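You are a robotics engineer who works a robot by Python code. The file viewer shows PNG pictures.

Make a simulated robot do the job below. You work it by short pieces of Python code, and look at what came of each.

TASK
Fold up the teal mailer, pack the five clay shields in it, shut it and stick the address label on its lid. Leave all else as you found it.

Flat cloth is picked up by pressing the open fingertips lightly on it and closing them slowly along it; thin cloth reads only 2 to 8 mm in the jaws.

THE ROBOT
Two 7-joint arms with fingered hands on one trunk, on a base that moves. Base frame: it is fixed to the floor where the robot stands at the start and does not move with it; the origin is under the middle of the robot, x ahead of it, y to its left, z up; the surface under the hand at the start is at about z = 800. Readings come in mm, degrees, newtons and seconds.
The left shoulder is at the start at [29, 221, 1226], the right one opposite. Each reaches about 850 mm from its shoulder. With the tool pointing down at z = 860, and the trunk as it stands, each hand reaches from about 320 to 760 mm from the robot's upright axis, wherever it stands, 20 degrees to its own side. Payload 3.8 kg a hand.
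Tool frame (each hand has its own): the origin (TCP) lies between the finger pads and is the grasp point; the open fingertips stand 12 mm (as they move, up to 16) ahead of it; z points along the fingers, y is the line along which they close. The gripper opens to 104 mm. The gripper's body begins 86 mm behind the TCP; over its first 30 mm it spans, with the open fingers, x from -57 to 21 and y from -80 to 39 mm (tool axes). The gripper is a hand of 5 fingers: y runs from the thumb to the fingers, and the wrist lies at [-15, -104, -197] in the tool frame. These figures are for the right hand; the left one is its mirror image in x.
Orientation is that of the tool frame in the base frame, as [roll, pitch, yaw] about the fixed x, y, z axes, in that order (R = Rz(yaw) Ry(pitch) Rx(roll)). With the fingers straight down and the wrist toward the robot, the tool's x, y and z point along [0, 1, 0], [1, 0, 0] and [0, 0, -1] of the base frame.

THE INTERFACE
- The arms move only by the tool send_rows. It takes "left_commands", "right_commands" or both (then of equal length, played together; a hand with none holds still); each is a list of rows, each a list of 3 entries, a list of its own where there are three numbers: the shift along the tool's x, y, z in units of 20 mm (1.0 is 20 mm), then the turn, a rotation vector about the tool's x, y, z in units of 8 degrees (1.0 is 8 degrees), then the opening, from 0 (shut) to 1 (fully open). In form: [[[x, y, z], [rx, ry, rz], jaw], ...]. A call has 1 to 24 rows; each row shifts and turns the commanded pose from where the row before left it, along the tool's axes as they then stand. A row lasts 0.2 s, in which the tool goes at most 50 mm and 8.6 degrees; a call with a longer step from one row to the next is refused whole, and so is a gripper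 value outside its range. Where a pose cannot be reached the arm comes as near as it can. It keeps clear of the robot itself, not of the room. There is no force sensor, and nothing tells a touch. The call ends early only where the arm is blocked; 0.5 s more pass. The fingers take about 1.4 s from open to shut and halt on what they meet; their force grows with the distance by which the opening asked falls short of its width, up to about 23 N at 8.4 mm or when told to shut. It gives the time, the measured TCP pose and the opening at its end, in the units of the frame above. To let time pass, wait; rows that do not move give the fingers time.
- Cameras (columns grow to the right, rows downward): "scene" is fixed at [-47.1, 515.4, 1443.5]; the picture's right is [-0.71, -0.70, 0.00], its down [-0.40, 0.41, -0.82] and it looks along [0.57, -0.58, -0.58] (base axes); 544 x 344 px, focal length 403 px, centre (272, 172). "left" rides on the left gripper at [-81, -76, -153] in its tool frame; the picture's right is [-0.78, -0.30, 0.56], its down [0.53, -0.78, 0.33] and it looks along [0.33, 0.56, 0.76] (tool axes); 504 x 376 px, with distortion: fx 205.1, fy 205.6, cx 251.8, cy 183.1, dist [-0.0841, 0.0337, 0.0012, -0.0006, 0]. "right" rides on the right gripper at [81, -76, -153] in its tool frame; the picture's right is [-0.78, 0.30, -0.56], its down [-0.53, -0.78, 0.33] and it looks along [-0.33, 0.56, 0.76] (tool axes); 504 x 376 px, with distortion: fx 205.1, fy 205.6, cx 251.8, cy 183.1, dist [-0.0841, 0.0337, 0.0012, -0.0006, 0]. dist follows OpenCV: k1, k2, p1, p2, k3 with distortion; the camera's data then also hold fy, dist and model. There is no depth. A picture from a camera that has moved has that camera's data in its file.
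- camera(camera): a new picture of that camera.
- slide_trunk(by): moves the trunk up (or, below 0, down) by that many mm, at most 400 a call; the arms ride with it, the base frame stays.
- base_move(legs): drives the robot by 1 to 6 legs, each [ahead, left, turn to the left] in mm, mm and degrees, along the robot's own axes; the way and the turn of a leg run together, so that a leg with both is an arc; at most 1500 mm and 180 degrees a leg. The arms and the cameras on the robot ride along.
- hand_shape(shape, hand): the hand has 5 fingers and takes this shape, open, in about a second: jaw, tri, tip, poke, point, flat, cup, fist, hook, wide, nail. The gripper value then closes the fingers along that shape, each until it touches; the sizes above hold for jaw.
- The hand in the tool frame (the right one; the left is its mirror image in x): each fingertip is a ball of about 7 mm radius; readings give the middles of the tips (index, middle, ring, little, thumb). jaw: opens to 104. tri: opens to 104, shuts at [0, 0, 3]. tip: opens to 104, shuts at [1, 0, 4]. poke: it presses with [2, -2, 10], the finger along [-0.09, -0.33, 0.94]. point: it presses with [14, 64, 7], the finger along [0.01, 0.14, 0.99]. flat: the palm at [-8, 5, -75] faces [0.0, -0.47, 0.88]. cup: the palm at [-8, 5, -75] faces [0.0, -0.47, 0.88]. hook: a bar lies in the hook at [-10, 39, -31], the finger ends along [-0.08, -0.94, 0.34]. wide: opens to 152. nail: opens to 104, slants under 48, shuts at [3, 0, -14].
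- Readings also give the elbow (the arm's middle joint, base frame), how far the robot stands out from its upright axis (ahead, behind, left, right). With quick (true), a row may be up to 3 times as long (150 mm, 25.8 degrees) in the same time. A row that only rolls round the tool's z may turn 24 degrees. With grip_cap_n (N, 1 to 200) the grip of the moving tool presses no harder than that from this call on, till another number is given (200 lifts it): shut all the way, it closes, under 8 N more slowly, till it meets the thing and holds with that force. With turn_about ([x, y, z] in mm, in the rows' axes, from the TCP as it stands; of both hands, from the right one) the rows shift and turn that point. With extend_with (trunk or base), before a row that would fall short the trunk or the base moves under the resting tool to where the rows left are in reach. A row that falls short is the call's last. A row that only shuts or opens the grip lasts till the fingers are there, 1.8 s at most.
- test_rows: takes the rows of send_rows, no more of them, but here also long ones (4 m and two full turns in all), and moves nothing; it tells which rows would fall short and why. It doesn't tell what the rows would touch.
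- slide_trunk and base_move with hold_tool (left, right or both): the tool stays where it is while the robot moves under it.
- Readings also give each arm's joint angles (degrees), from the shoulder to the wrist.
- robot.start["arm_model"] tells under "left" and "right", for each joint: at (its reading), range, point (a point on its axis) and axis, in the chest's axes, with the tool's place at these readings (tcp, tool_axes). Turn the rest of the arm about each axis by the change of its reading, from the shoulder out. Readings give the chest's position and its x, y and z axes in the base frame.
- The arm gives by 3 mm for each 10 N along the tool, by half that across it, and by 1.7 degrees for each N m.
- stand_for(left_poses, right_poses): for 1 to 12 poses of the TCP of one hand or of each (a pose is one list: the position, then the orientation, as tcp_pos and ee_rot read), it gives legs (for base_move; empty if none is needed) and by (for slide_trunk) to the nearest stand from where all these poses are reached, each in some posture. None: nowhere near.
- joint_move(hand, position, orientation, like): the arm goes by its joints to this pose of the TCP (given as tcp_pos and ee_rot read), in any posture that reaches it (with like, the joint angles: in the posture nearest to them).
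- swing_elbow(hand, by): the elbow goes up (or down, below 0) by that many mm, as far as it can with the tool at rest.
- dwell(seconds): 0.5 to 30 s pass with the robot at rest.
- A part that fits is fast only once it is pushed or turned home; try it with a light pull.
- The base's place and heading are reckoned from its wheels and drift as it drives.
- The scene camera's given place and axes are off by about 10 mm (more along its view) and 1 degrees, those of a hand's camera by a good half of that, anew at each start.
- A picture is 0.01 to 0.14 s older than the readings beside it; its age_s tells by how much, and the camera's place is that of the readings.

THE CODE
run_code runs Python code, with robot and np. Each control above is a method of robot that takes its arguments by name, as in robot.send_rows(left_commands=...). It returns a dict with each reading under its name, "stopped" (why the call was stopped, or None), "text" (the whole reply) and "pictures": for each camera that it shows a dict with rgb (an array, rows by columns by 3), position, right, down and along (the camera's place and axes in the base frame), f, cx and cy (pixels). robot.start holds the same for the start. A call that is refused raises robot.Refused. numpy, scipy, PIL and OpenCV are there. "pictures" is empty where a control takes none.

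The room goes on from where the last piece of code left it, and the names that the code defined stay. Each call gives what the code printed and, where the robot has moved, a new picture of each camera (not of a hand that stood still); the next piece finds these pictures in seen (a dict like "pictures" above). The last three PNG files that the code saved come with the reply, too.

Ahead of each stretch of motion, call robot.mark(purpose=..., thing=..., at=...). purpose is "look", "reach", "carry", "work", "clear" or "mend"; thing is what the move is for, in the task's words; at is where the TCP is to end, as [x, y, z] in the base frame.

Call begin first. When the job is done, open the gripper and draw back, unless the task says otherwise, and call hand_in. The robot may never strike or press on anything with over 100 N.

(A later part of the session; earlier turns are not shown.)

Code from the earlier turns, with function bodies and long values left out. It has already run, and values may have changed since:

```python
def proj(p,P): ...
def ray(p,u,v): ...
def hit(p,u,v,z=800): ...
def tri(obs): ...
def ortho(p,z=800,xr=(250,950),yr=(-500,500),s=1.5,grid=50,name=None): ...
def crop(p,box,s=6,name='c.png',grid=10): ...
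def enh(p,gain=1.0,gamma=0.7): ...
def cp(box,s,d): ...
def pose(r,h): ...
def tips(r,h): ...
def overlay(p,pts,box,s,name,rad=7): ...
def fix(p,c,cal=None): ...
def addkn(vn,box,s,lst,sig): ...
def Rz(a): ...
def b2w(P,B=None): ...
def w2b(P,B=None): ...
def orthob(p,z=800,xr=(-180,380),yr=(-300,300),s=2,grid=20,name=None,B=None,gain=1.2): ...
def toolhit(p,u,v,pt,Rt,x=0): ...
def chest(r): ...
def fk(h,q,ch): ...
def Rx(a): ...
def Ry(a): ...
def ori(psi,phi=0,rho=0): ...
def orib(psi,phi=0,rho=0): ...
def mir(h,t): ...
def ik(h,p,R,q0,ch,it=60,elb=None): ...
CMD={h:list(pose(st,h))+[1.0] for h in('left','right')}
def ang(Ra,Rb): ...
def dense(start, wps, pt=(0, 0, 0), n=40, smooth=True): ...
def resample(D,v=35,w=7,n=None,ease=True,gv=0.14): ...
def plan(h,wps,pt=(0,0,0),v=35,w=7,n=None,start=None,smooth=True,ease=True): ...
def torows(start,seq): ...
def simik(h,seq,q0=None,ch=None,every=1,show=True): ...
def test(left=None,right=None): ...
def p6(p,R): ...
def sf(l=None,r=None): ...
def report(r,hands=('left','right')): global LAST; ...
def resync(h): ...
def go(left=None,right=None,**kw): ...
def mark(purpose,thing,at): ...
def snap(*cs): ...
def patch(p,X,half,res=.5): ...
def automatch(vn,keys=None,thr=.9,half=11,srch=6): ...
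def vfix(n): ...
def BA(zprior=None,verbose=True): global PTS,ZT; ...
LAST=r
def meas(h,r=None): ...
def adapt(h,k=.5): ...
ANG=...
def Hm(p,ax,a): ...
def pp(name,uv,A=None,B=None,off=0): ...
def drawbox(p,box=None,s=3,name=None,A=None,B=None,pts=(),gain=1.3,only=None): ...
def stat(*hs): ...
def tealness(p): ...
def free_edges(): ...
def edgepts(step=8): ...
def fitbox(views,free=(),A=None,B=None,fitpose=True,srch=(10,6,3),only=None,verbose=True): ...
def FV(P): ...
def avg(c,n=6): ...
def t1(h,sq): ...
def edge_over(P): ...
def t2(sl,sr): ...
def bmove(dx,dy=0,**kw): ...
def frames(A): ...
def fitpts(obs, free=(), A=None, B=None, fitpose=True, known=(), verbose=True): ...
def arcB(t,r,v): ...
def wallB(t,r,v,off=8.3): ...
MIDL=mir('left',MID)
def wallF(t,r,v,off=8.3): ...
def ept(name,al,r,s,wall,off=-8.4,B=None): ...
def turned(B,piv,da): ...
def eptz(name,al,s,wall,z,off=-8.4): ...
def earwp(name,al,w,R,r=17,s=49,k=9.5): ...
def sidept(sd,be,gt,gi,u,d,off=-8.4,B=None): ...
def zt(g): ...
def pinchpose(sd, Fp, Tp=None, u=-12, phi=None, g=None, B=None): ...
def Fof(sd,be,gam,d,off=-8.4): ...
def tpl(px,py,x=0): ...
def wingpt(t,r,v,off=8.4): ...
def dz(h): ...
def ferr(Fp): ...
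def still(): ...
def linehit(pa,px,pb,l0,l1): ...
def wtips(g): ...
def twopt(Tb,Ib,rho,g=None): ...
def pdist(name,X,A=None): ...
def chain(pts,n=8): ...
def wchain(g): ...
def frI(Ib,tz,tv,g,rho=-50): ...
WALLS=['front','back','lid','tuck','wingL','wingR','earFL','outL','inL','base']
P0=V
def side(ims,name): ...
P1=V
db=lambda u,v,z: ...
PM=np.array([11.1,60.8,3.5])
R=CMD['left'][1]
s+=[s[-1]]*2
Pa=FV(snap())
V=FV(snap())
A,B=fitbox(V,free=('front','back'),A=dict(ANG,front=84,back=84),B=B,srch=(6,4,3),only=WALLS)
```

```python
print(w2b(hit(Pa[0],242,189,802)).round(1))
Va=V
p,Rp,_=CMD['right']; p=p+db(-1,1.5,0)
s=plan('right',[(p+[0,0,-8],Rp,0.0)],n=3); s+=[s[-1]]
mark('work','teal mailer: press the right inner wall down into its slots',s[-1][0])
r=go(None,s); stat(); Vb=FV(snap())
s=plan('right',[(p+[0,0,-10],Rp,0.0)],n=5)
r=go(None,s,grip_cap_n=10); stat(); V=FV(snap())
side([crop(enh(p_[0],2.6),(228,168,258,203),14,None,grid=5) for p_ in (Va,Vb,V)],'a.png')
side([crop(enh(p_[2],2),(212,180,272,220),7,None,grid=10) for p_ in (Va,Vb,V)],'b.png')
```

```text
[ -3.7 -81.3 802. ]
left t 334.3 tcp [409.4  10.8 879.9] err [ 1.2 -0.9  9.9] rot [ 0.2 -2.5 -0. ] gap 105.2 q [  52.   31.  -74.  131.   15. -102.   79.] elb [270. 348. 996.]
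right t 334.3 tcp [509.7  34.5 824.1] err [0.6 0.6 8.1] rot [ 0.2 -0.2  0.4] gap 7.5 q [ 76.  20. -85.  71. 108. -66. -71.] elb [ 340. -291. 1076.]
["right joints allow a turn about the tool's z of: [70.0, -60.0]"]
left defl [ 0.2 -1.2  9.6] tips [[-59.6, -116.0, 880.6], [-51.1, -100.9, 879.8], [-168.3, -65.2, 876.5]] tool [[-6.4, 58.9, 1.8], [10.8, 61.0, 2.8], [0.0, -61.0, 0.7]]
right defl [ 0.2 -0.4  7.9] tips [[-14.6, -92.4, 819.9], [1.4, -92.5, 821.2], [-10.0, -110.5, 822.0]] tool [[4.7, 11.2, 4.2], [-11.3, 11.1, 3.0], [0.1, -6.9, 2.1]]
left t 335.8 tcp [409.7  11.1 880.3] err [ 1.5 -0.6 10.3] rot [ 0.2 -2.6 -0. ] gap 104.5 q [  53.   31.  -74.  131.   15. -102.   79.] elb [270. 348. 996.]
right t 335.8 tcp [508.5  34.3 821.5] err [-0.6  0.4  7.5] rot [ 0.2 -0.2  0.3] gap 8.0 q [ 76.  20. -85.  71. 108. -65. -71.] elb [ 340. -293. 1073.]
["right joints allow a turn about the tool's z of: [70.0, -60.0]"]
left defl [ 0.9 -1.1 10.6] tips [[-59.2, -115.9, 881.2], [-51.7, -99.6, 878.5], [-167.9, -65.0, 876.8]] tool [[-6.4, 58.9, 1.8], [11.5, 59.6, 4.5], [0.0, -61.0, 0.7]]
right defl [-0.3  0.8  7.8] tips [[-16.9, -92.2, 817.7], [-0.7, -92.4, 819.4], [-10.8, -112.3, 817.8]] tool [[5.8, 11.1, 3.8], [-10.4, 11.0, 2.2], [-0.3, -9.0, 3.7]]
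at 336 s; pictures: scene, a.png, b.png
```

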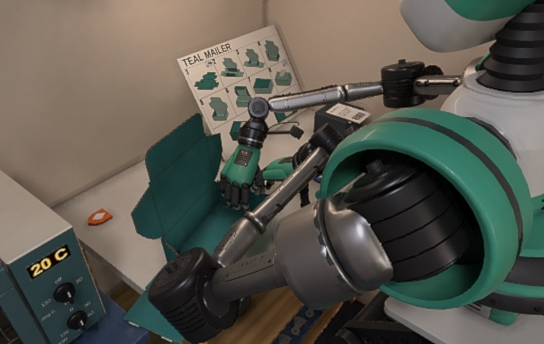

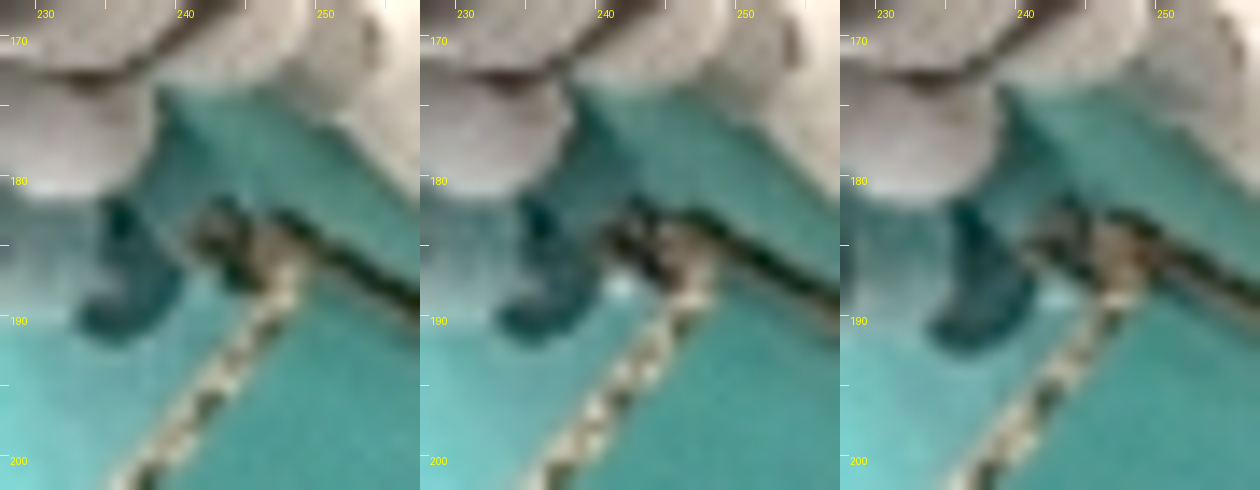

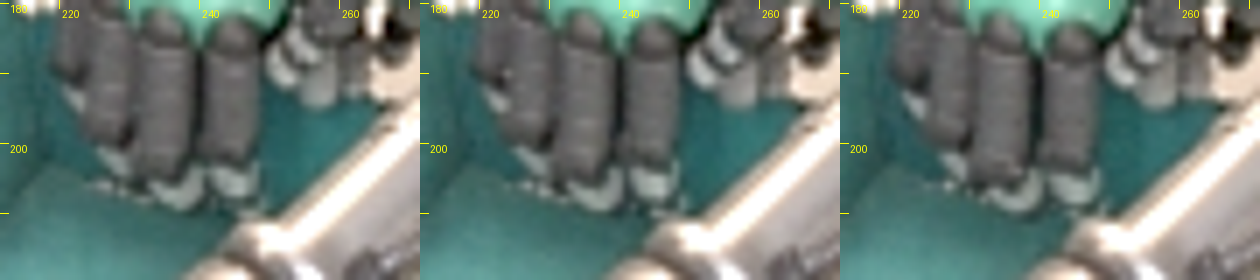

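```python
Va=V
r=go(None,plan('right',[(p+[0,0,-9],Rp,0.0)],n=4),grip_cap_n=5)
sr=plan('right',[(p+db(0,5,-2),Rp,0.26)],n=5)
sl=[tuple(CMD['left'])]*5+plan('left',[(b2w((-52,-99.6,885)),R,.69)],pt=PM,n=8)
mark('work','teal mailer: check that the right tabs hold',sr[-1][0])
r=go(sl,sr,grip_cap_n=200); stat(); V=FV(snap())
side([crop(enh(p_[0],2.4),(215,160,285,220),9,None,grid=10) for p_ in (Va,V)],'a.png')
side([crop(enh(p_[2],2),(205,170,275,225),9,None,grid=10) for p_ in (Va,V)],'b.png')
side([crop(enh(p_[1],2.0),(190,135,310,255),5,None,grid=10) for p_ in (Va,V)],'c.png')
A,B=fitbox(V,free=('front','back'),A=dict(ANG,front=84,back=84),B=B,srch=(6,4,3),only=WALLS)
```

```text
left t 336.9 tcp [409.3  11.1 879.1] err [ 1.1 -0.6  9.1] rot [ 0.2 -2.6 -0. ] gap 105.0 q [  53.   31.  -74.  131.   15. -102.   79.] elb [270. 348. 996.]
right t 336.9 tcp [509.2  34.8 820.4] err [0.1 0.9 5.4] rot [ 0.2 -0.2  0.4] gap 8.7 q [ 76.  20. -85.  71. 108. -65. -71.] elb [ 342. -293. 1074.]
["right joints allow a turn about the tool's z of: [70.0, -60.0]"]
left t 340.7 tcp [409.3  10.4 888.1] err [ 0.9 -1.  -0.4] rot [ 0.1 -0.2 -0.1] gap 104.3 q [  53.   30.  -71.  130.   19. -104.   78.] elb [274. 342. 992.]
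right t 340.7 tcp [507.1  37.7 822.6] err [-0.1 -0.8  0.6] rot [ 0.1  0.1 -0. ] gap 28.6 q [ 76.  20. -85.  72. 107. -65. -70.] elb [ 339. -292. 1078.]
["left joints allow a turn about the tool's z of: [260.0, -80.0]", "right joints allow a turn about the tool's z of: [60.0, -60.0]"]
left defl [ 0.5 -1.3 -0.3] tips [[-59.9, -116.4, 886.5], [-52.1, -100.6, 885.1], [-168.6, -65.4, 887.2]] tool [[-6.4, 58.9, 1.8], [11.2, 60.1, 3.2], [0.0, -61.0, 0.7]]
right defl [-0.4 -0.7  0.9] tips [[-16.6, -79.5, 818.2], [-0.3, -78.6, 820.3], [-11.2, -121.5, 819.2]] tool [[5.6, 20.1, 4.4], [-10.7, 21.2, 2.3], [-0.1, -21.8, 3.4]]
n [67, 29, 101] med 0.41 c [482.  131.4] a 21.06 {'front': np.float64(84.2), 'back': np.float64(81.2)}
at 341 s; pictures: scene, right, left, a.png, b.png, c.png
```

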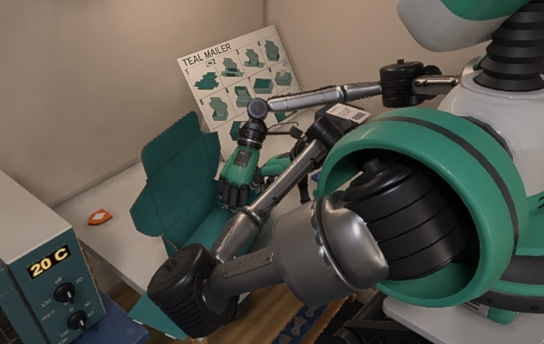

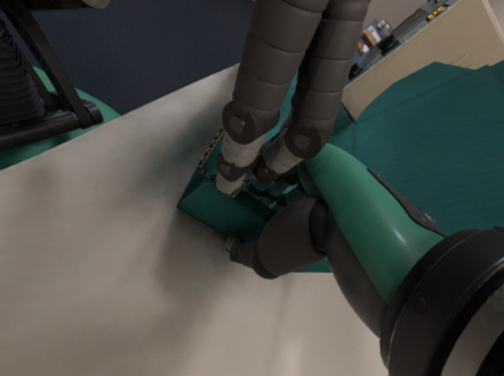

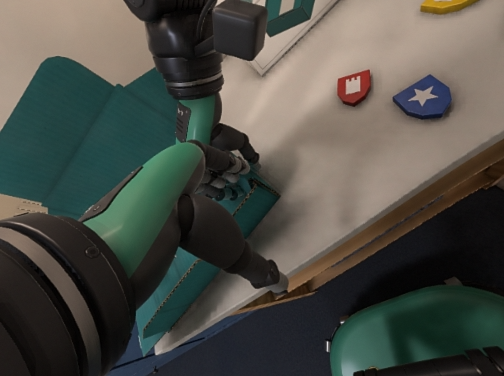

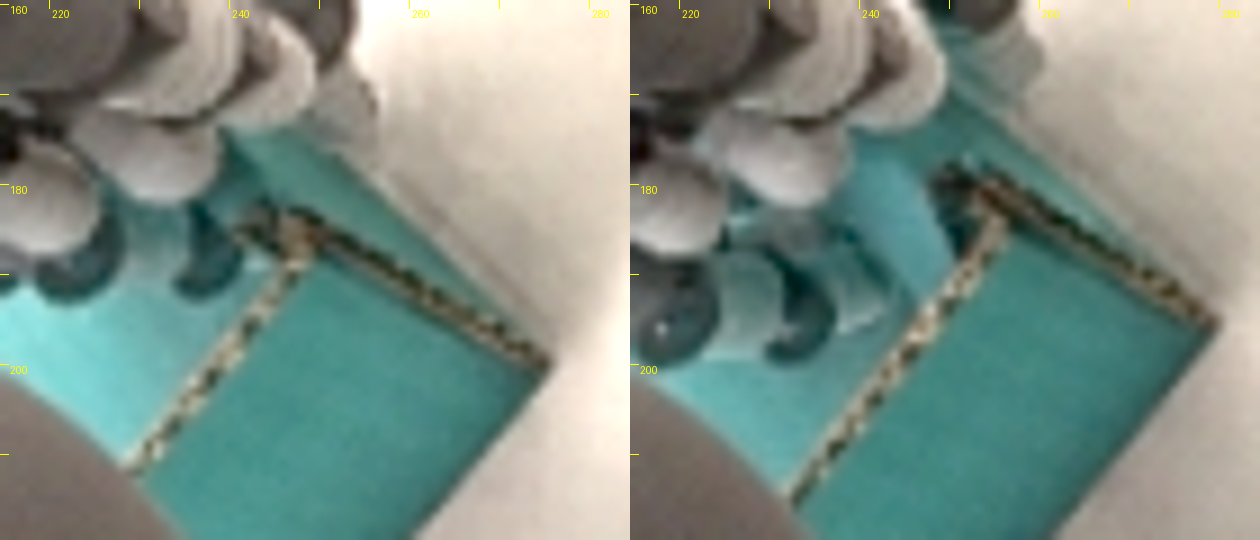

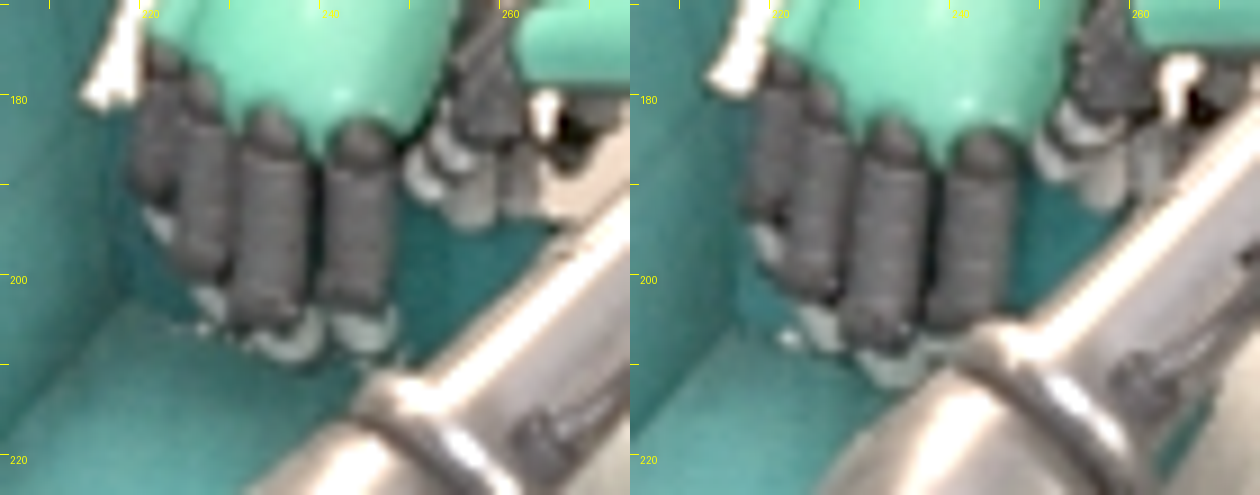

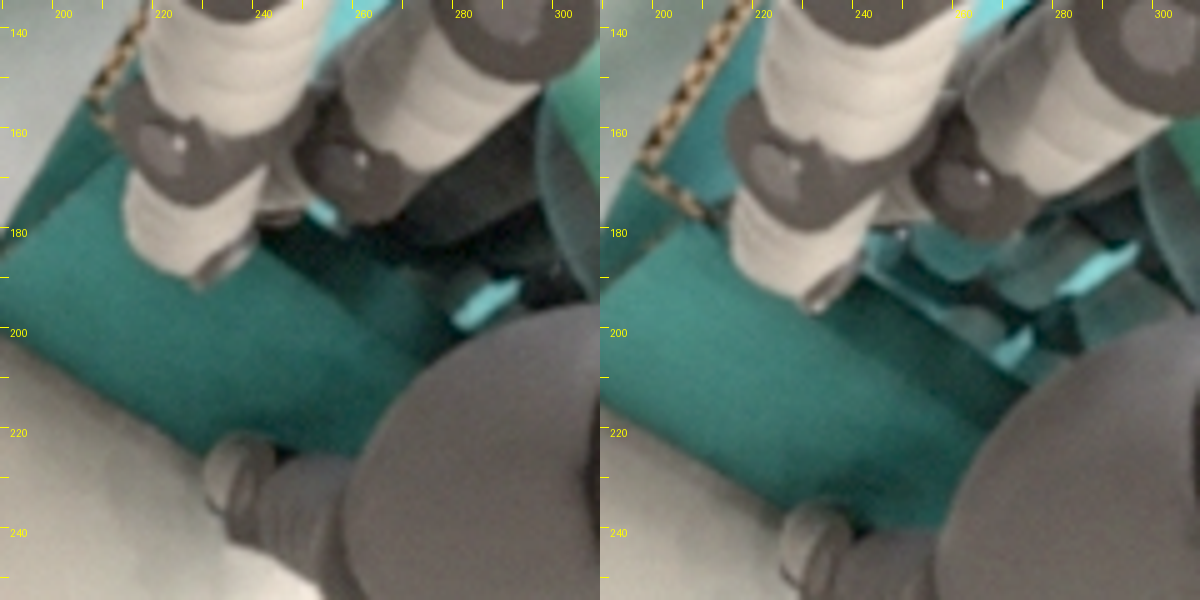

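```python
side([crop(enh(p_[0],2.8),(360,205,390,237),20,None,grid=5) for p_ in (P0,P1)],'a.png')
side([crop(enh(p_[0],2.8),(338,165,364,195),22,None,grid=5) for p_ in (P0,P1)],'b.png')
side([crop(enh(P1[1],2.0),(245,75,310,140),10,None,grid=5),crop(enh(P1[0],2.0),(215,180,275,270),7,None,grid=5)],'c.png')
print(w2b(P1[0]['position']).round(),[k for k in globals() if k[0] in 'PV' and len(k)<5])
```

```text
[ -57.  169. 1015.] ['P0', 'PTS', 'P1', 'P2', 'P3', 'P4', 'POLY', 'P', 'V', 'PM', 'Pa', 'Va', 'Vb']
at 341 s; pictures: a.png, b.png, c.png
```

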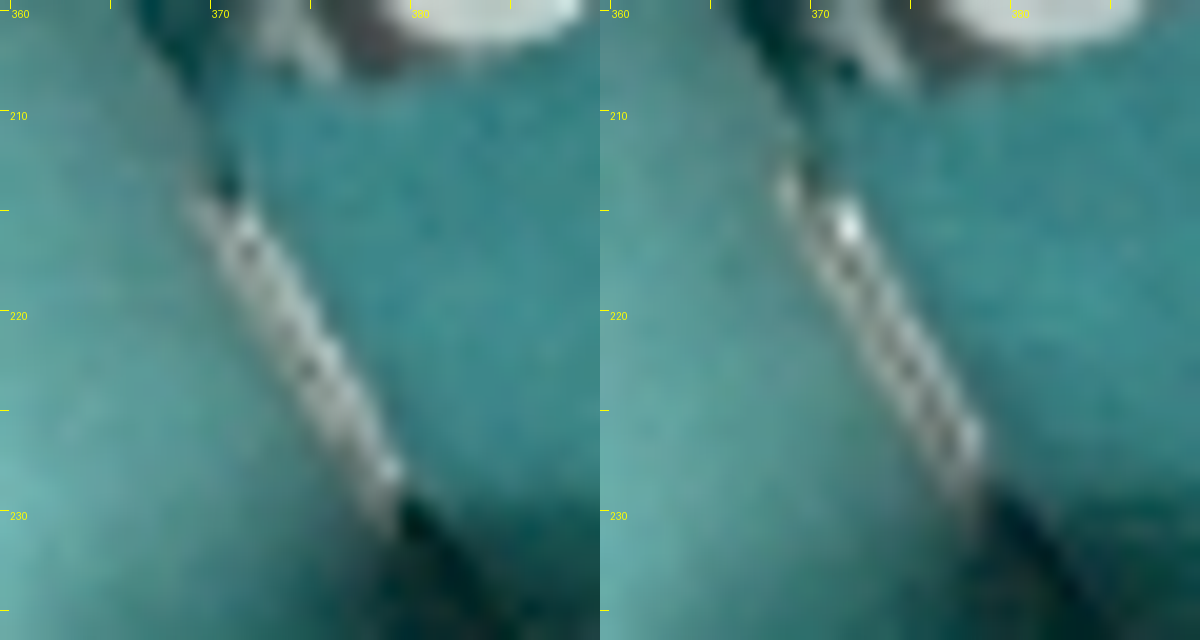

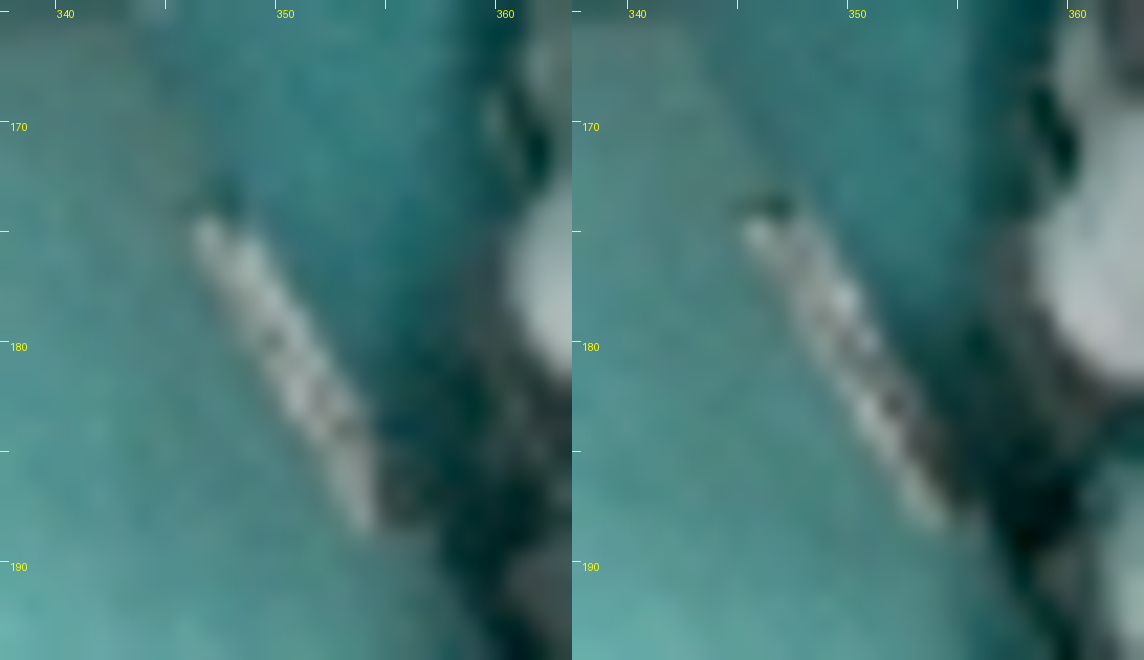

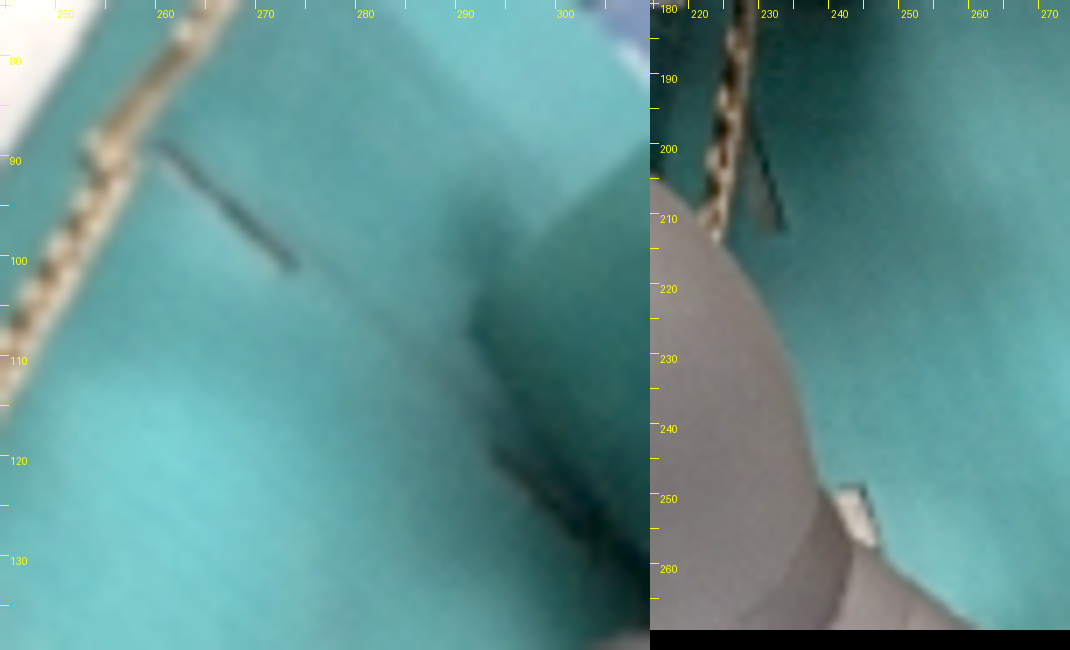

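```python
BOX=dict(c=np.array([481.8,131.8,0]),a=21.1); ANG.update(front=84,back=81)
W2,_=twopt((-80,110,886),(82,126,846),-50,1)
SA=frI(np.array([83,99,844.]),877,107,1.0); SB=frI(np.array([79,98,844.]),861,107,1.0); SC=frI(np.array([74.5,97,844.]),860,107,.9)
M=lambda w:(w[0]+w[1]@MIDL,w[1],w[2])
wp=[(b2w((-58,-85,898)),orib(-29,0),.69),(b2w((-58,-35,907)),orib(-47,-6,-4),.72),(b2w((-15,45,920)),orib(-36,-11,-18),.8),(b2w((16,115,910)),orib(-14,-17,-36),.9),(b2w((27,134,860)),orib(9,-19,-47),1),M(W2)]
s1=plan('left',wp,pt=MIDL,v=33,w=7.5,ease=False)
s2=plan('left',[SA,SB],start=s1[-1],v=7,w=3.5,ease=False); s3=plan('left',[SC],start=SB,n=3)
print(len(s1),len(s2)); t2(s1,None); t2(s1+s2+s3,None)
for p_,R_,g in (s1+s2)[9:]:
    C={k:p_+chain(v)@R_.T for k,v in wchain(max(g,.7)).items()}; C['ring']=C['mid']+R_@[17,2,-4]
    print('%.2f'%g,{k+':'+n:round(float(pdist(n,C[k]).min())) for k,n in (('idx','wingL'),('idx','back'),('idx','lid'),('idx','earBL'),('mid','earBL'),('ring','wingL'),('th','front'),('th','earFL'))})
```

```text
15 5
15 ['every row is in reach']
23 ['every row is in reach']
0.90 {'idx:wingL': 49, 'idx:back': 73, 'idx:lid': 51, 'idx:earBL': 58, 'mid:earBL': 46, 'ring:wingL': 38, 'th:front': 111, 'th:earFL': 101}
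0.93 {'idx:wingL': 40, 'idx:back': 61, 'idx:lid': 46, 'idx:earBL': 47, 'mid:earBL': 36, 'ring:wingL': 34, 'th:front': 103, 'th:earFL': 91}
0.96 {'idx:wingL': 32, 'idx:back': 47, 'idx:lid': 43, 'idx:earBL': 33, 'mid:earBL': 29, 'ring:wingL': 39, 'th:front': 89, 'th:earFL': 75}
1.00 {'idx:wingL': 27, 'idx:back': 39, 'idx:lid': 44, 'idx:earBL': 25, 'mid:earBL': 31, 'ring:wingL': 50, 'th:front': 74, 'th:earFL': 58}
1.00 {'idx:wingL': 27, 'idx:back': 31, 'idx:lid': 39, 'idx:earBL': 24, 'mid:earBL': 33, 'ring:wingL': 58, 'th:front': 50, 'th:earFL': 39}
1.00 {'idx:wingL': 29, 'idx:back': 22, 'idx:lid': 36, 'idx:earBL': 22, 'mid:earBL': 29, 'ring:wingL': 63, 'th:front': 20, 'th:earFL': 22}
1.00 {'idx:wingL': 22, 'idx:back': 14, 'idx:lid': 29, 'idx:earBL': 14, 'mid:earBL': 21, 'ring:wingL': 57, 'th:front': 17, 'th:earFL': 19}
1.00 {'idx:wingL': 17, 'idx:back': 9, 'idx:lid': 24, 'idx:earBL': 9, 'mid:earBL': 13, 'ring:wingL': 51, 'th:front': 14, 'th:earFL': 16}
1.00 {'idx:wingL': 13, 'idx:back': 9, 'idx:lid': 21, 'idx:earBL': 9, 'mid:earBL': 9, 'ring:wingL': 47, 'th:front': 11, 'th:earFL': 13}
1.00 {'idx:wingL': 12, 'idx:back': 7, 'idx:lid': 19, 'idx:earBL': 7, 'mid:earBL': 8, 'ring:wingL': 46, 'th:front': 5, 'th:earFL': 6}
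1.00 {'idx:wingL': 13, 'idx:back': 4, 'idx:lid': 18, 'idx:earBL': 4, 'mid:earBL': 7, 'ring:wingL': 47, 'th:front': 6, 'th:earFL': 1}
at 341 s; pictures: scene
```

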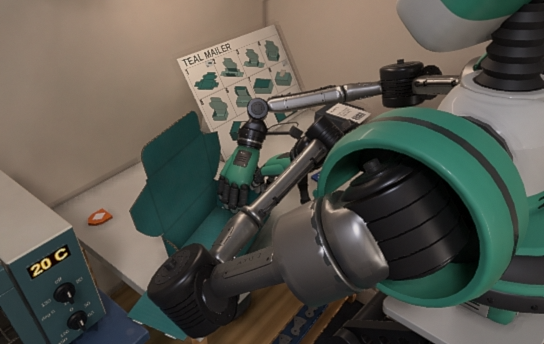

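```python
mark('mend','teal mailer: hold the front and back walls upright',SC[0])
r=go(s1,None)
r=go(s2+s3+[s3[-1]]*6,None); stat()
V=FV(snap())
A,B=fitbox(V,free=('front','back'),A=dict(ANG,front=90,back=89),srch=(8,5,3),only=WALLS)
drawbox(V[0],None,2,'a.png',A=A,B=B,gain=1.6)
drawbox(V[1],(140,0,400,260),4,'b.png',A=A,B=B,gain=1.6)
```

```text
left t 344.6 tcp [443.6 232.4 855.5] err [ 2.2  0.1 -0.2] rot [ 0.  -0.  -0.2] gap 151.8 q [  74.   94. -106.  129.   13.  -16.  140.] elb [  79.  516. 1163.]
right t 344.6 tcp [506.8  37.8 822.6] err [-0.4 -0.7  0.6] rot [ 0.1  0.1 -0. ] gap 29.4 q [ 76.  20. -85.  72. 107. -65. -70.] elb [ 339. -292. 1078.]
["left joints allow a turn about the tool's z of: [0.0, -160.0]"]
left t 348.2 tcp [446.6 222.4 844.7] err [ 0.6 -0.1  0.3] rot [-0.3  0.5  0.3] gap 136.9 q [  71.   90. -105.  126.    1.  -11.  141.] elb [  93.  511. 1150.]
right t 348.2 tcp [506.2  37.4 821.8] err [-1.  -1.1 -0.2] rot [0.1 0.  0.3] gap 20.7 q [ 76.  20. -85.  72. 107. -65. -70.] elb [ 339. -292. 1078.]
["left joints allow a turn about the tool's z of: [0.0, 0.0]"]
left defl [-0.2 -1.   0.1] tips [[77.3, 98.3, 845.2], [75.7, 108.7, 830.2], [-71.0, 101.6, 863.1]] tool [[-6.8, 76.5, -10.6], [11.4, 76.8, -9.0], [-4.8, -72.8, -6.3]]
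right defl [-1.  -0.9 -0.2] tips [[-17.4, -78.9, 817.5], [-0.3, -78.7, 818.1], [-12.2, -116.8, 818.9]] tool [[6.0, 18.0, 4.3], [-11.1, 18.0, 3.7], [1.2, -19.9, 2.9]]
n [50, 91, 145] med 0.48 c [483.9 132.9] a 20.10 {'front': np.float64(91.9), 'back': np.float64(91.2)}
at 348 s; pictures: scene, right, left, a.png, b.png
```

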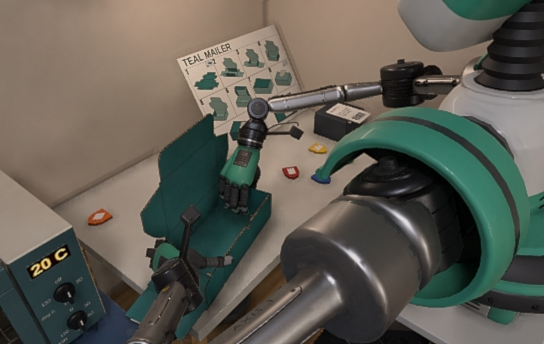

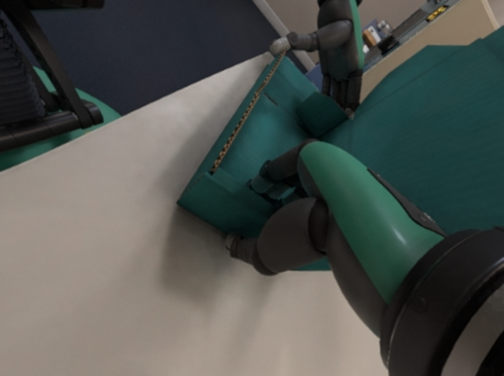

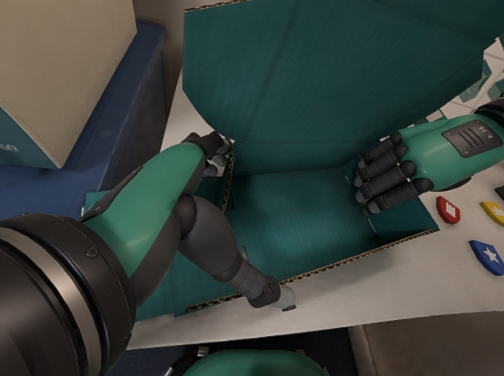

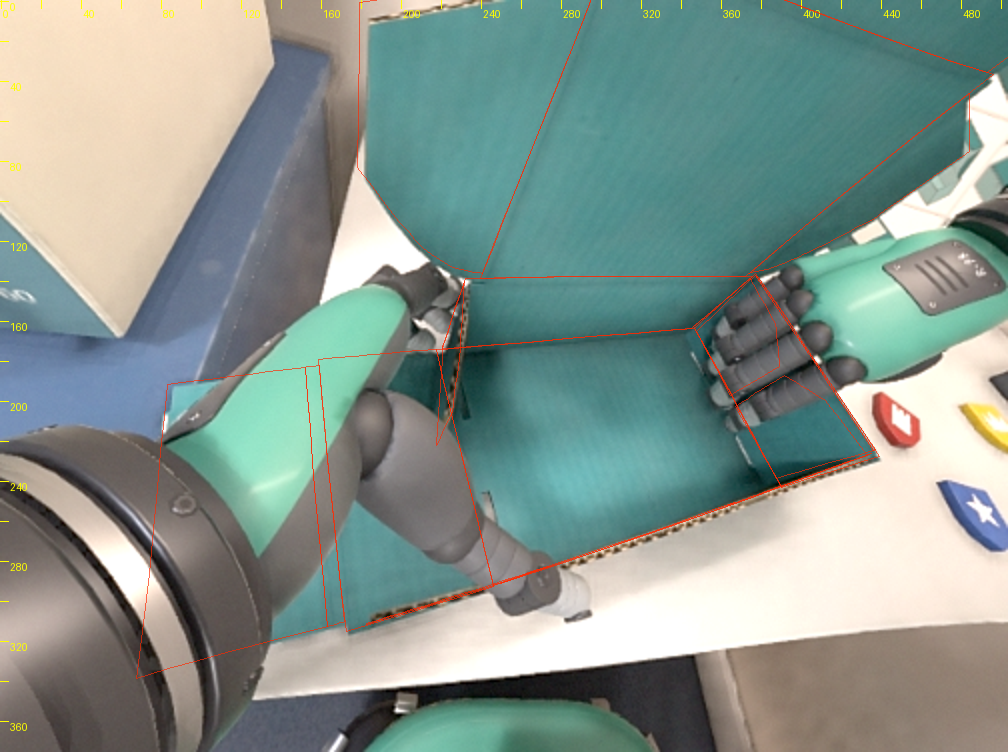

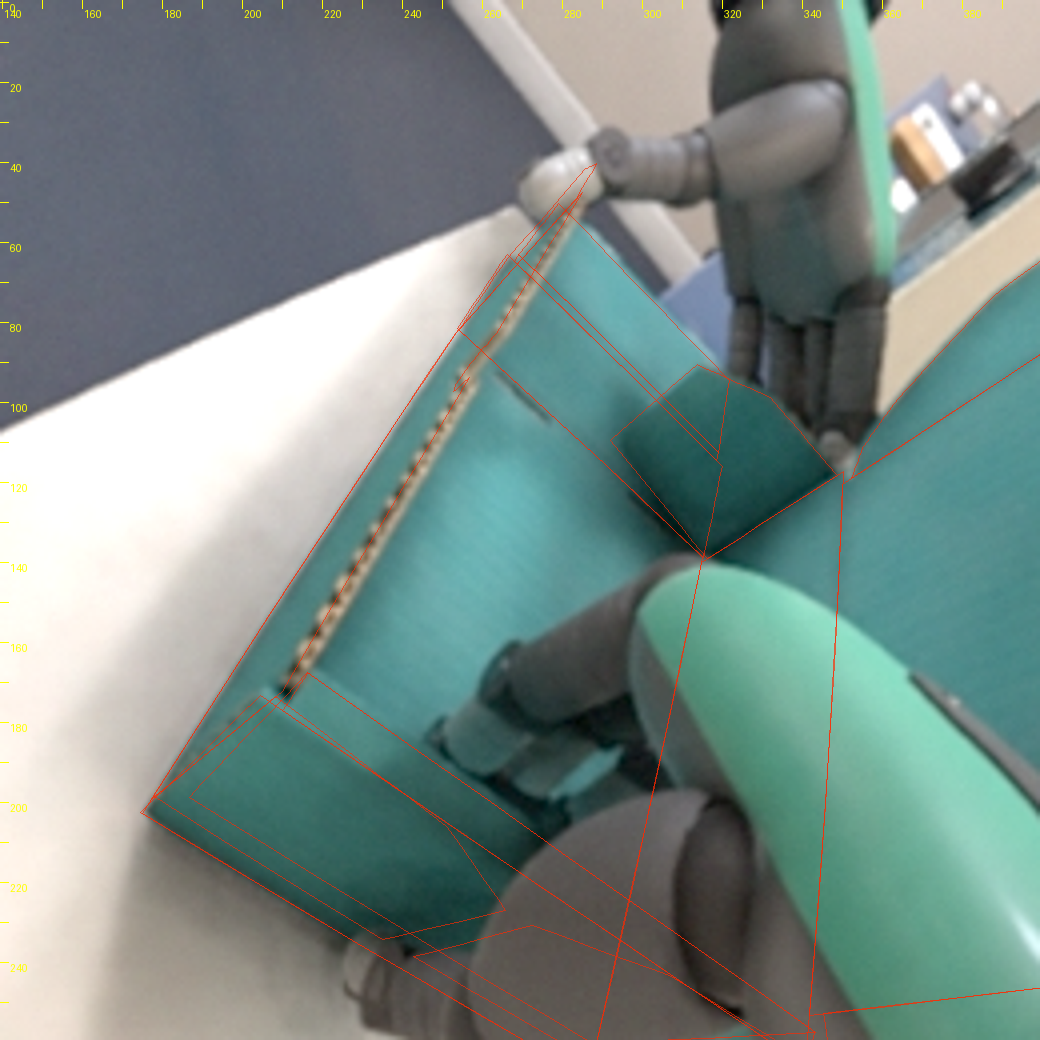

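```python
BOX=dict(c=np.array([483.5,133.0,0]),a=20.3); ANG.update(front=91.5,back=91)
Rt=orib(90,5,-42)
s=plan('right',[(b2w((2,-101,831)),orib(90,2,-18),.24),(b2w((15,-102,839)),Rt,.2)],v=20,w=6)
t2(None,s); simik('right',s,every=3)
mark('work','teal mailer: press the right inner wall out and its top down',s[-1][0])
r=go(None,s); stat()
V=FV(snap())
A,B=fitbox(V,free=('front','back'),srch=(6,4,3),only=WALLS)
crop(enh(V[0],2),(320,110,504,270),5,'a.png',grid=10)
drawbox(V[1],(100,80,380,330),4,'b.png',A=A,B=B,gain=1.8,only=['outR','topR'])
crop(enh(V[2],1.5),(200,130,320,240),8,'c.png',grid=10)
```

```text
9 ['every row is in reach']
0 [509.  39. 823.] q [ 76.  21. -85.  74. 106. -63. -70.] e0.0 elb [ 337. -300. 1075.] wr [ 553.  -57. 1021.]
3 [521.  39. 831.] q [ 73.  30. -85.  87.  98. -48. -71.] e0.0 elb [ 320. -341. 1070.] wr [ 516.  -82. 1019.]
6 [529.  41. 837.] q [ 69.  36. -84.  96.  91. -35. -77.] e0.0 elb [ 299. -369. 1059.] wr [ 483. -102. 1002.]
8 [533.  43. 839.] q [ 66.  38. -84.  98.  88. -27. -82.] e0.0 elb [ 288. -379. 1051.] wr [ 468. -111.  988.]
left t 350.6 tcp [445.3 221.  845. ] err [-0.7 -1.5  0.6] rot [-0.6  0.6 -0.2] gap 139.1 q [  71.   90. -105.  126.    1.  -10.  141.] elb [  93.  511. 1150.]
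right t 350.6 tcp [531.4  42.  840. ] err [-1.6 -0.5  1. ] rot [0.1 0.1 0.1] gap 21.1 q [ 66.  38. -83.  99.  88. -28. -82.] elb [ 286. -379. 1050.]
["right joints allow a turn about the tool's z of: [80.0, -220.0]"]
left defl [-1.2 -0.8  0.7] tips [[71.5, 96.5, 843.6], [69.9, 106.6, 829.2], [-75.8, 99.4, 864.0]] tool [[-5.9, 76.1, -8.9], [11.7, 76.3, -7.5], [-5.5, -72.6, -6.2]]
right defl [-1.7  0.1  0.9] tips [[11.5, -84.4, 834.3], [23.0, -83.7, 845.9], [15.8, -120.2, 836.1]] tool [[5.2, 17.2, 4.6], [-11.1, 18.0, 3.7], [0.8, -18.6, 2.9]]
n [55, 116, 152] med 0.49 c [481.9 132.1] a 19.42 {'front': np.float64(91.8), 'back': np.float64(90.9)}
at 351 s; pictures: scene, right, a.png, b.png, c.png
```

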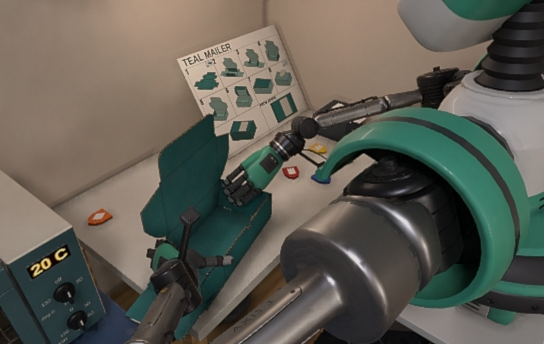

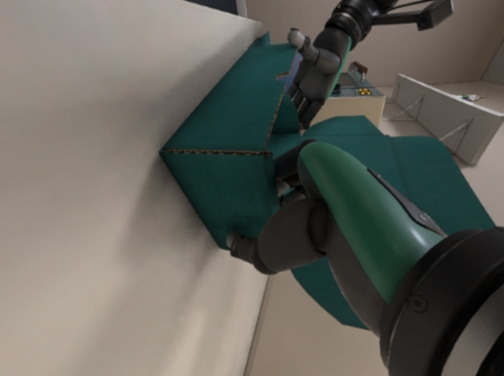

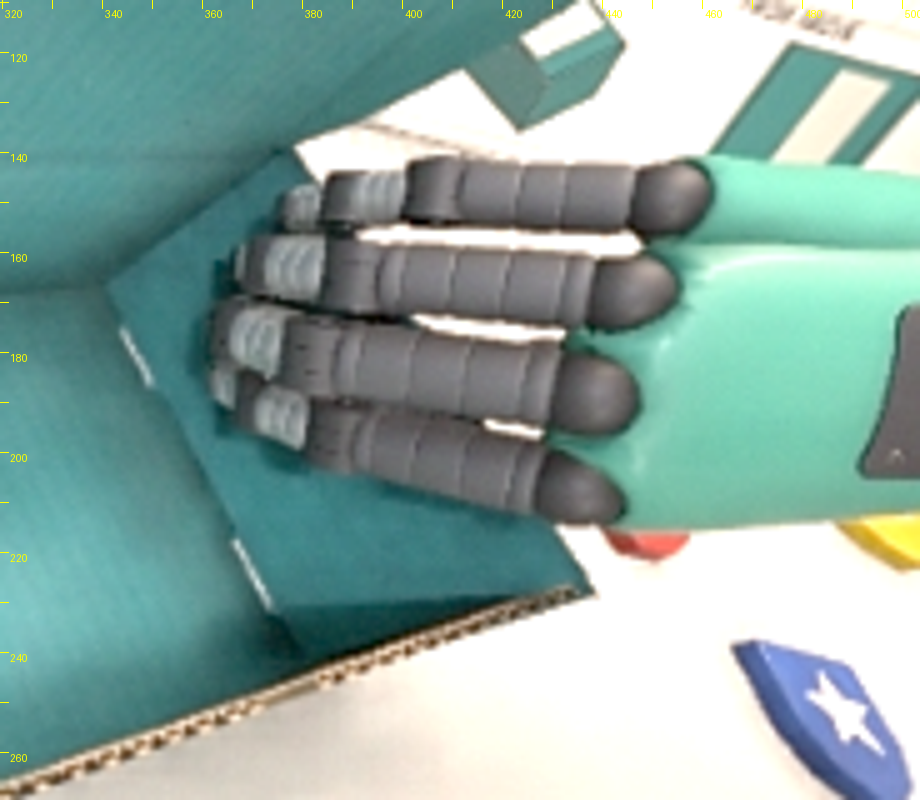

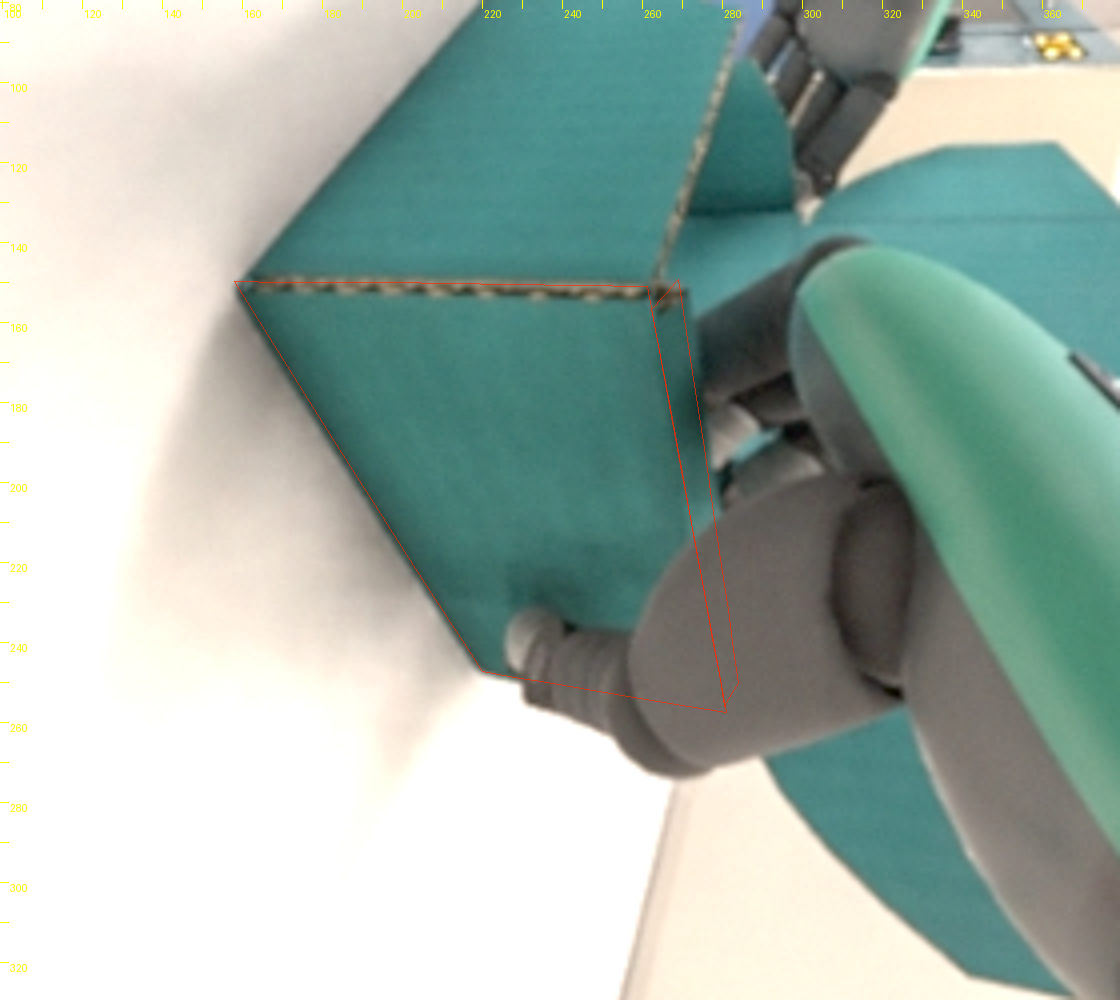

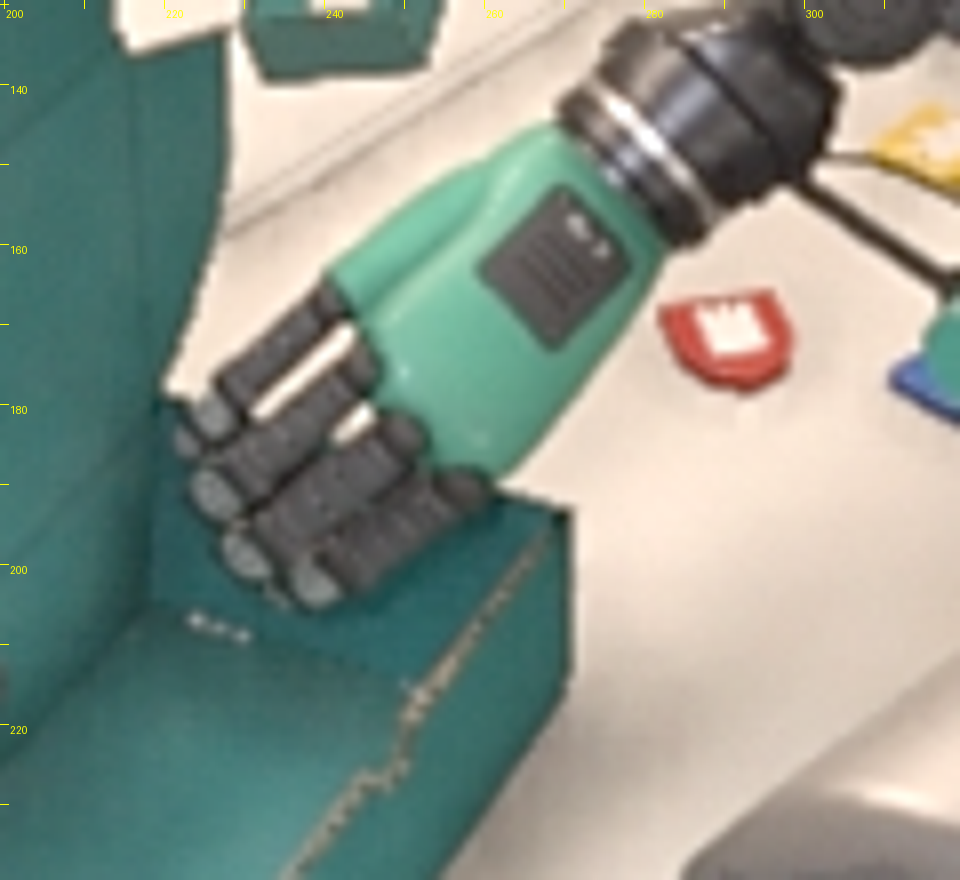

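```python
V0=V
s=plan('right',[(b2w((15,-103.5,825)),Rt,.12)],n=5); s+=[s[-1]]
r=go(None,s); stat()
V=FV(snap())
def look2(Vs,name='a.png',rb=(240,130,320,215),lb=(335,160,390,245)):
    side([crop(enh(p_[1],2.2),rb,7,None,grid=10) for p_ in Vs],name)
    side([crop(enh(p_[0],2.4),lb,9,None,grid=10) for p_ in Vs],'b.png')
look2((V0,V))
```

```text
left t 352.3 tcp [445.6 221.7 843.4] err [-0.4 -0.8 -1. ] rot [-0.2  0.3  0.2] gap 140.0 q [  71.   90. -105.  126.   -0.  -11.  142.] elb [  93.  511. 1150.]
right t 352.3 tcp [535.7  38.  829.4] err [ 2.2 -3.1  4.4] rot [ 0.3 -0.2 -0.1] gap 13.6 q [ 64.  38. -83.  97.  90. -27. -85.] elb [ 280. -377. 1043.]
["right joints allow a turn about the tool's z of: [80.0, -220.0]"]
left defl [-0.6 -1.  -0.1] tips [[72.1, 97.7, 842.6], [71.7, 108.1, 827.9], [-79.7, 103.1, 863.3]] tool [[-5.9, 76.1, -8.9], [12.0, 77.6, -7.7], [-3.7, -77.1, -9.5]]
right defl [ 0.8 -3.4  4.7] tips [[13.3, -95.8, 824.4], [25.4, -96.3, 834.8], [19.0, -116.8, 828.4]] tool [[5.4, 11.2, 2.9], [-10.6, 10.7, 3.3], [-1.6, -9.8, 1.9]]
at 352 s; pictures: scene, right, a.png, b.png
```

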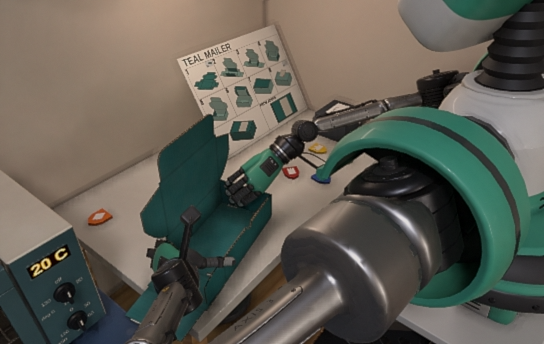

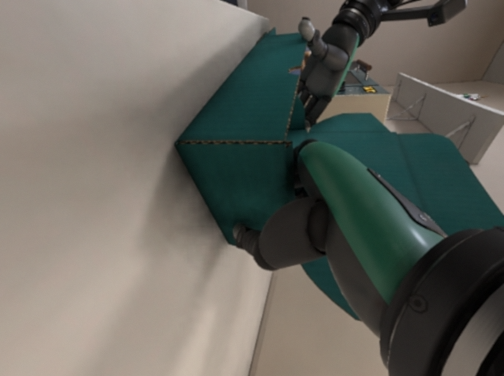

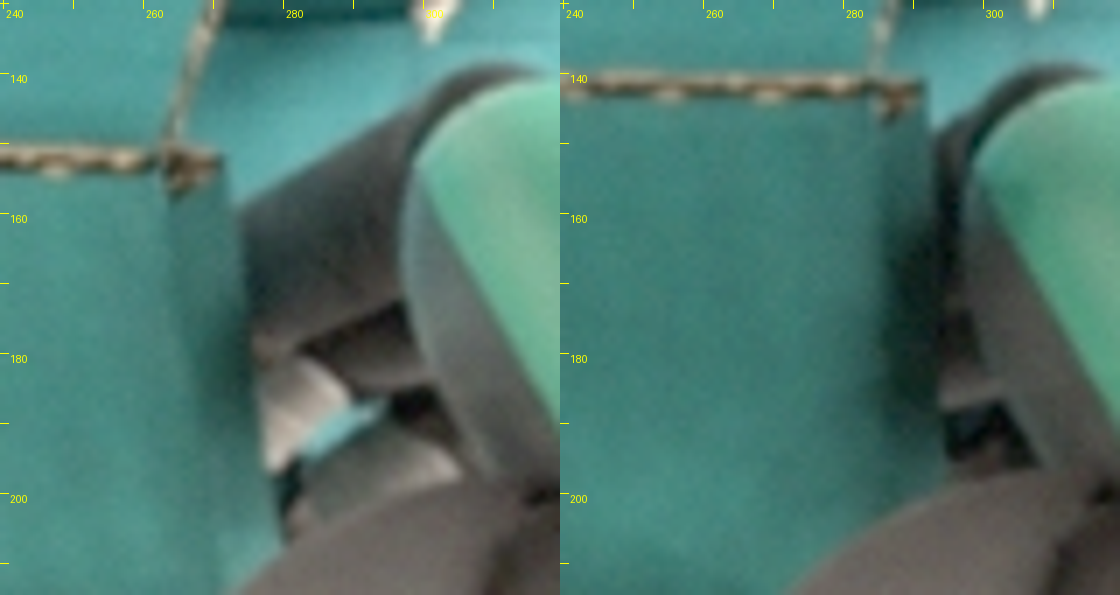

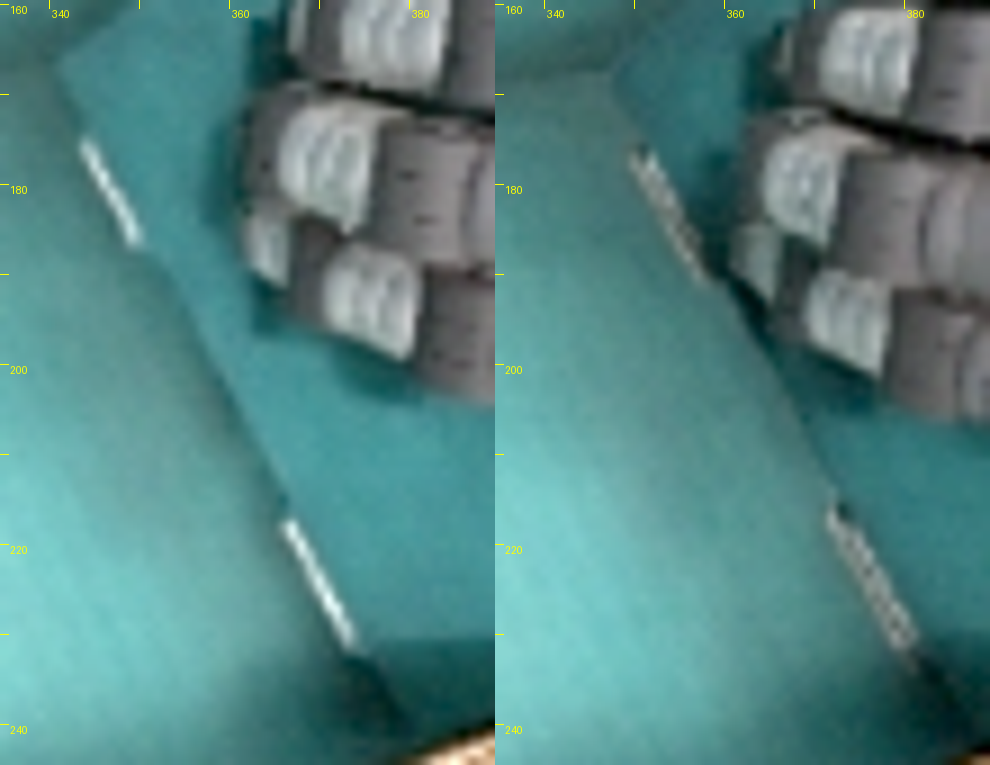

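```python
V0=V
Rt=orib(90,11,-42)
s=plan('right',[(b2w((15,-105,825)),Rt,.10)],n=4); s+=[s[-1]]
r=go(None,s); stat()
V=FV(snap()); look2((V0,V))
```

```text
left t 353.9 tcp [445.4 221.8 843.7] err [-0.6 -0.7 -0.7] rot [-0.3  0.3  0.4] gap 136.5 q [  71.   90. -105.  126.   -0.  -11.  142.] elb [  93.  511. 1150.]
right t 353.9 tcp [534.5  39.1 825.8] err [ 0.5 -0.6  0.8] rot [-0.1 -0.2 -0. ] gap 12.9 q [  59.   37.  -77.   93.  104.  -32. -103.] elb [ 275. -374. 1027.]
["right joints allow a turn about the tool's z of: [220.0, -220.0]"]
left defl [-0.6 -0.6  0.1] tips [[72.7, 97.8, 842.3], [71.5, 108.5, 828.2], [-77.6, 100.8, 862.4]] tool [[-5.7, 77.0, -8.4], [12.0, 77.6, -7.7], [-4.5, -74.7, -7.3]]
right defl [ 0.6 -1.   1.3] tips [[12.1, -94.7, 820.5], [23.9, -94.6, 832.0], [17.6, -116.9, 822.5]] tool [[5.9, 10.5, 3.9], [-10.6, 10.7, 3.3], [0.5, -11.7, 1.8]]
at 354 s; pictures: scene, right, left, a.png, b.png
```

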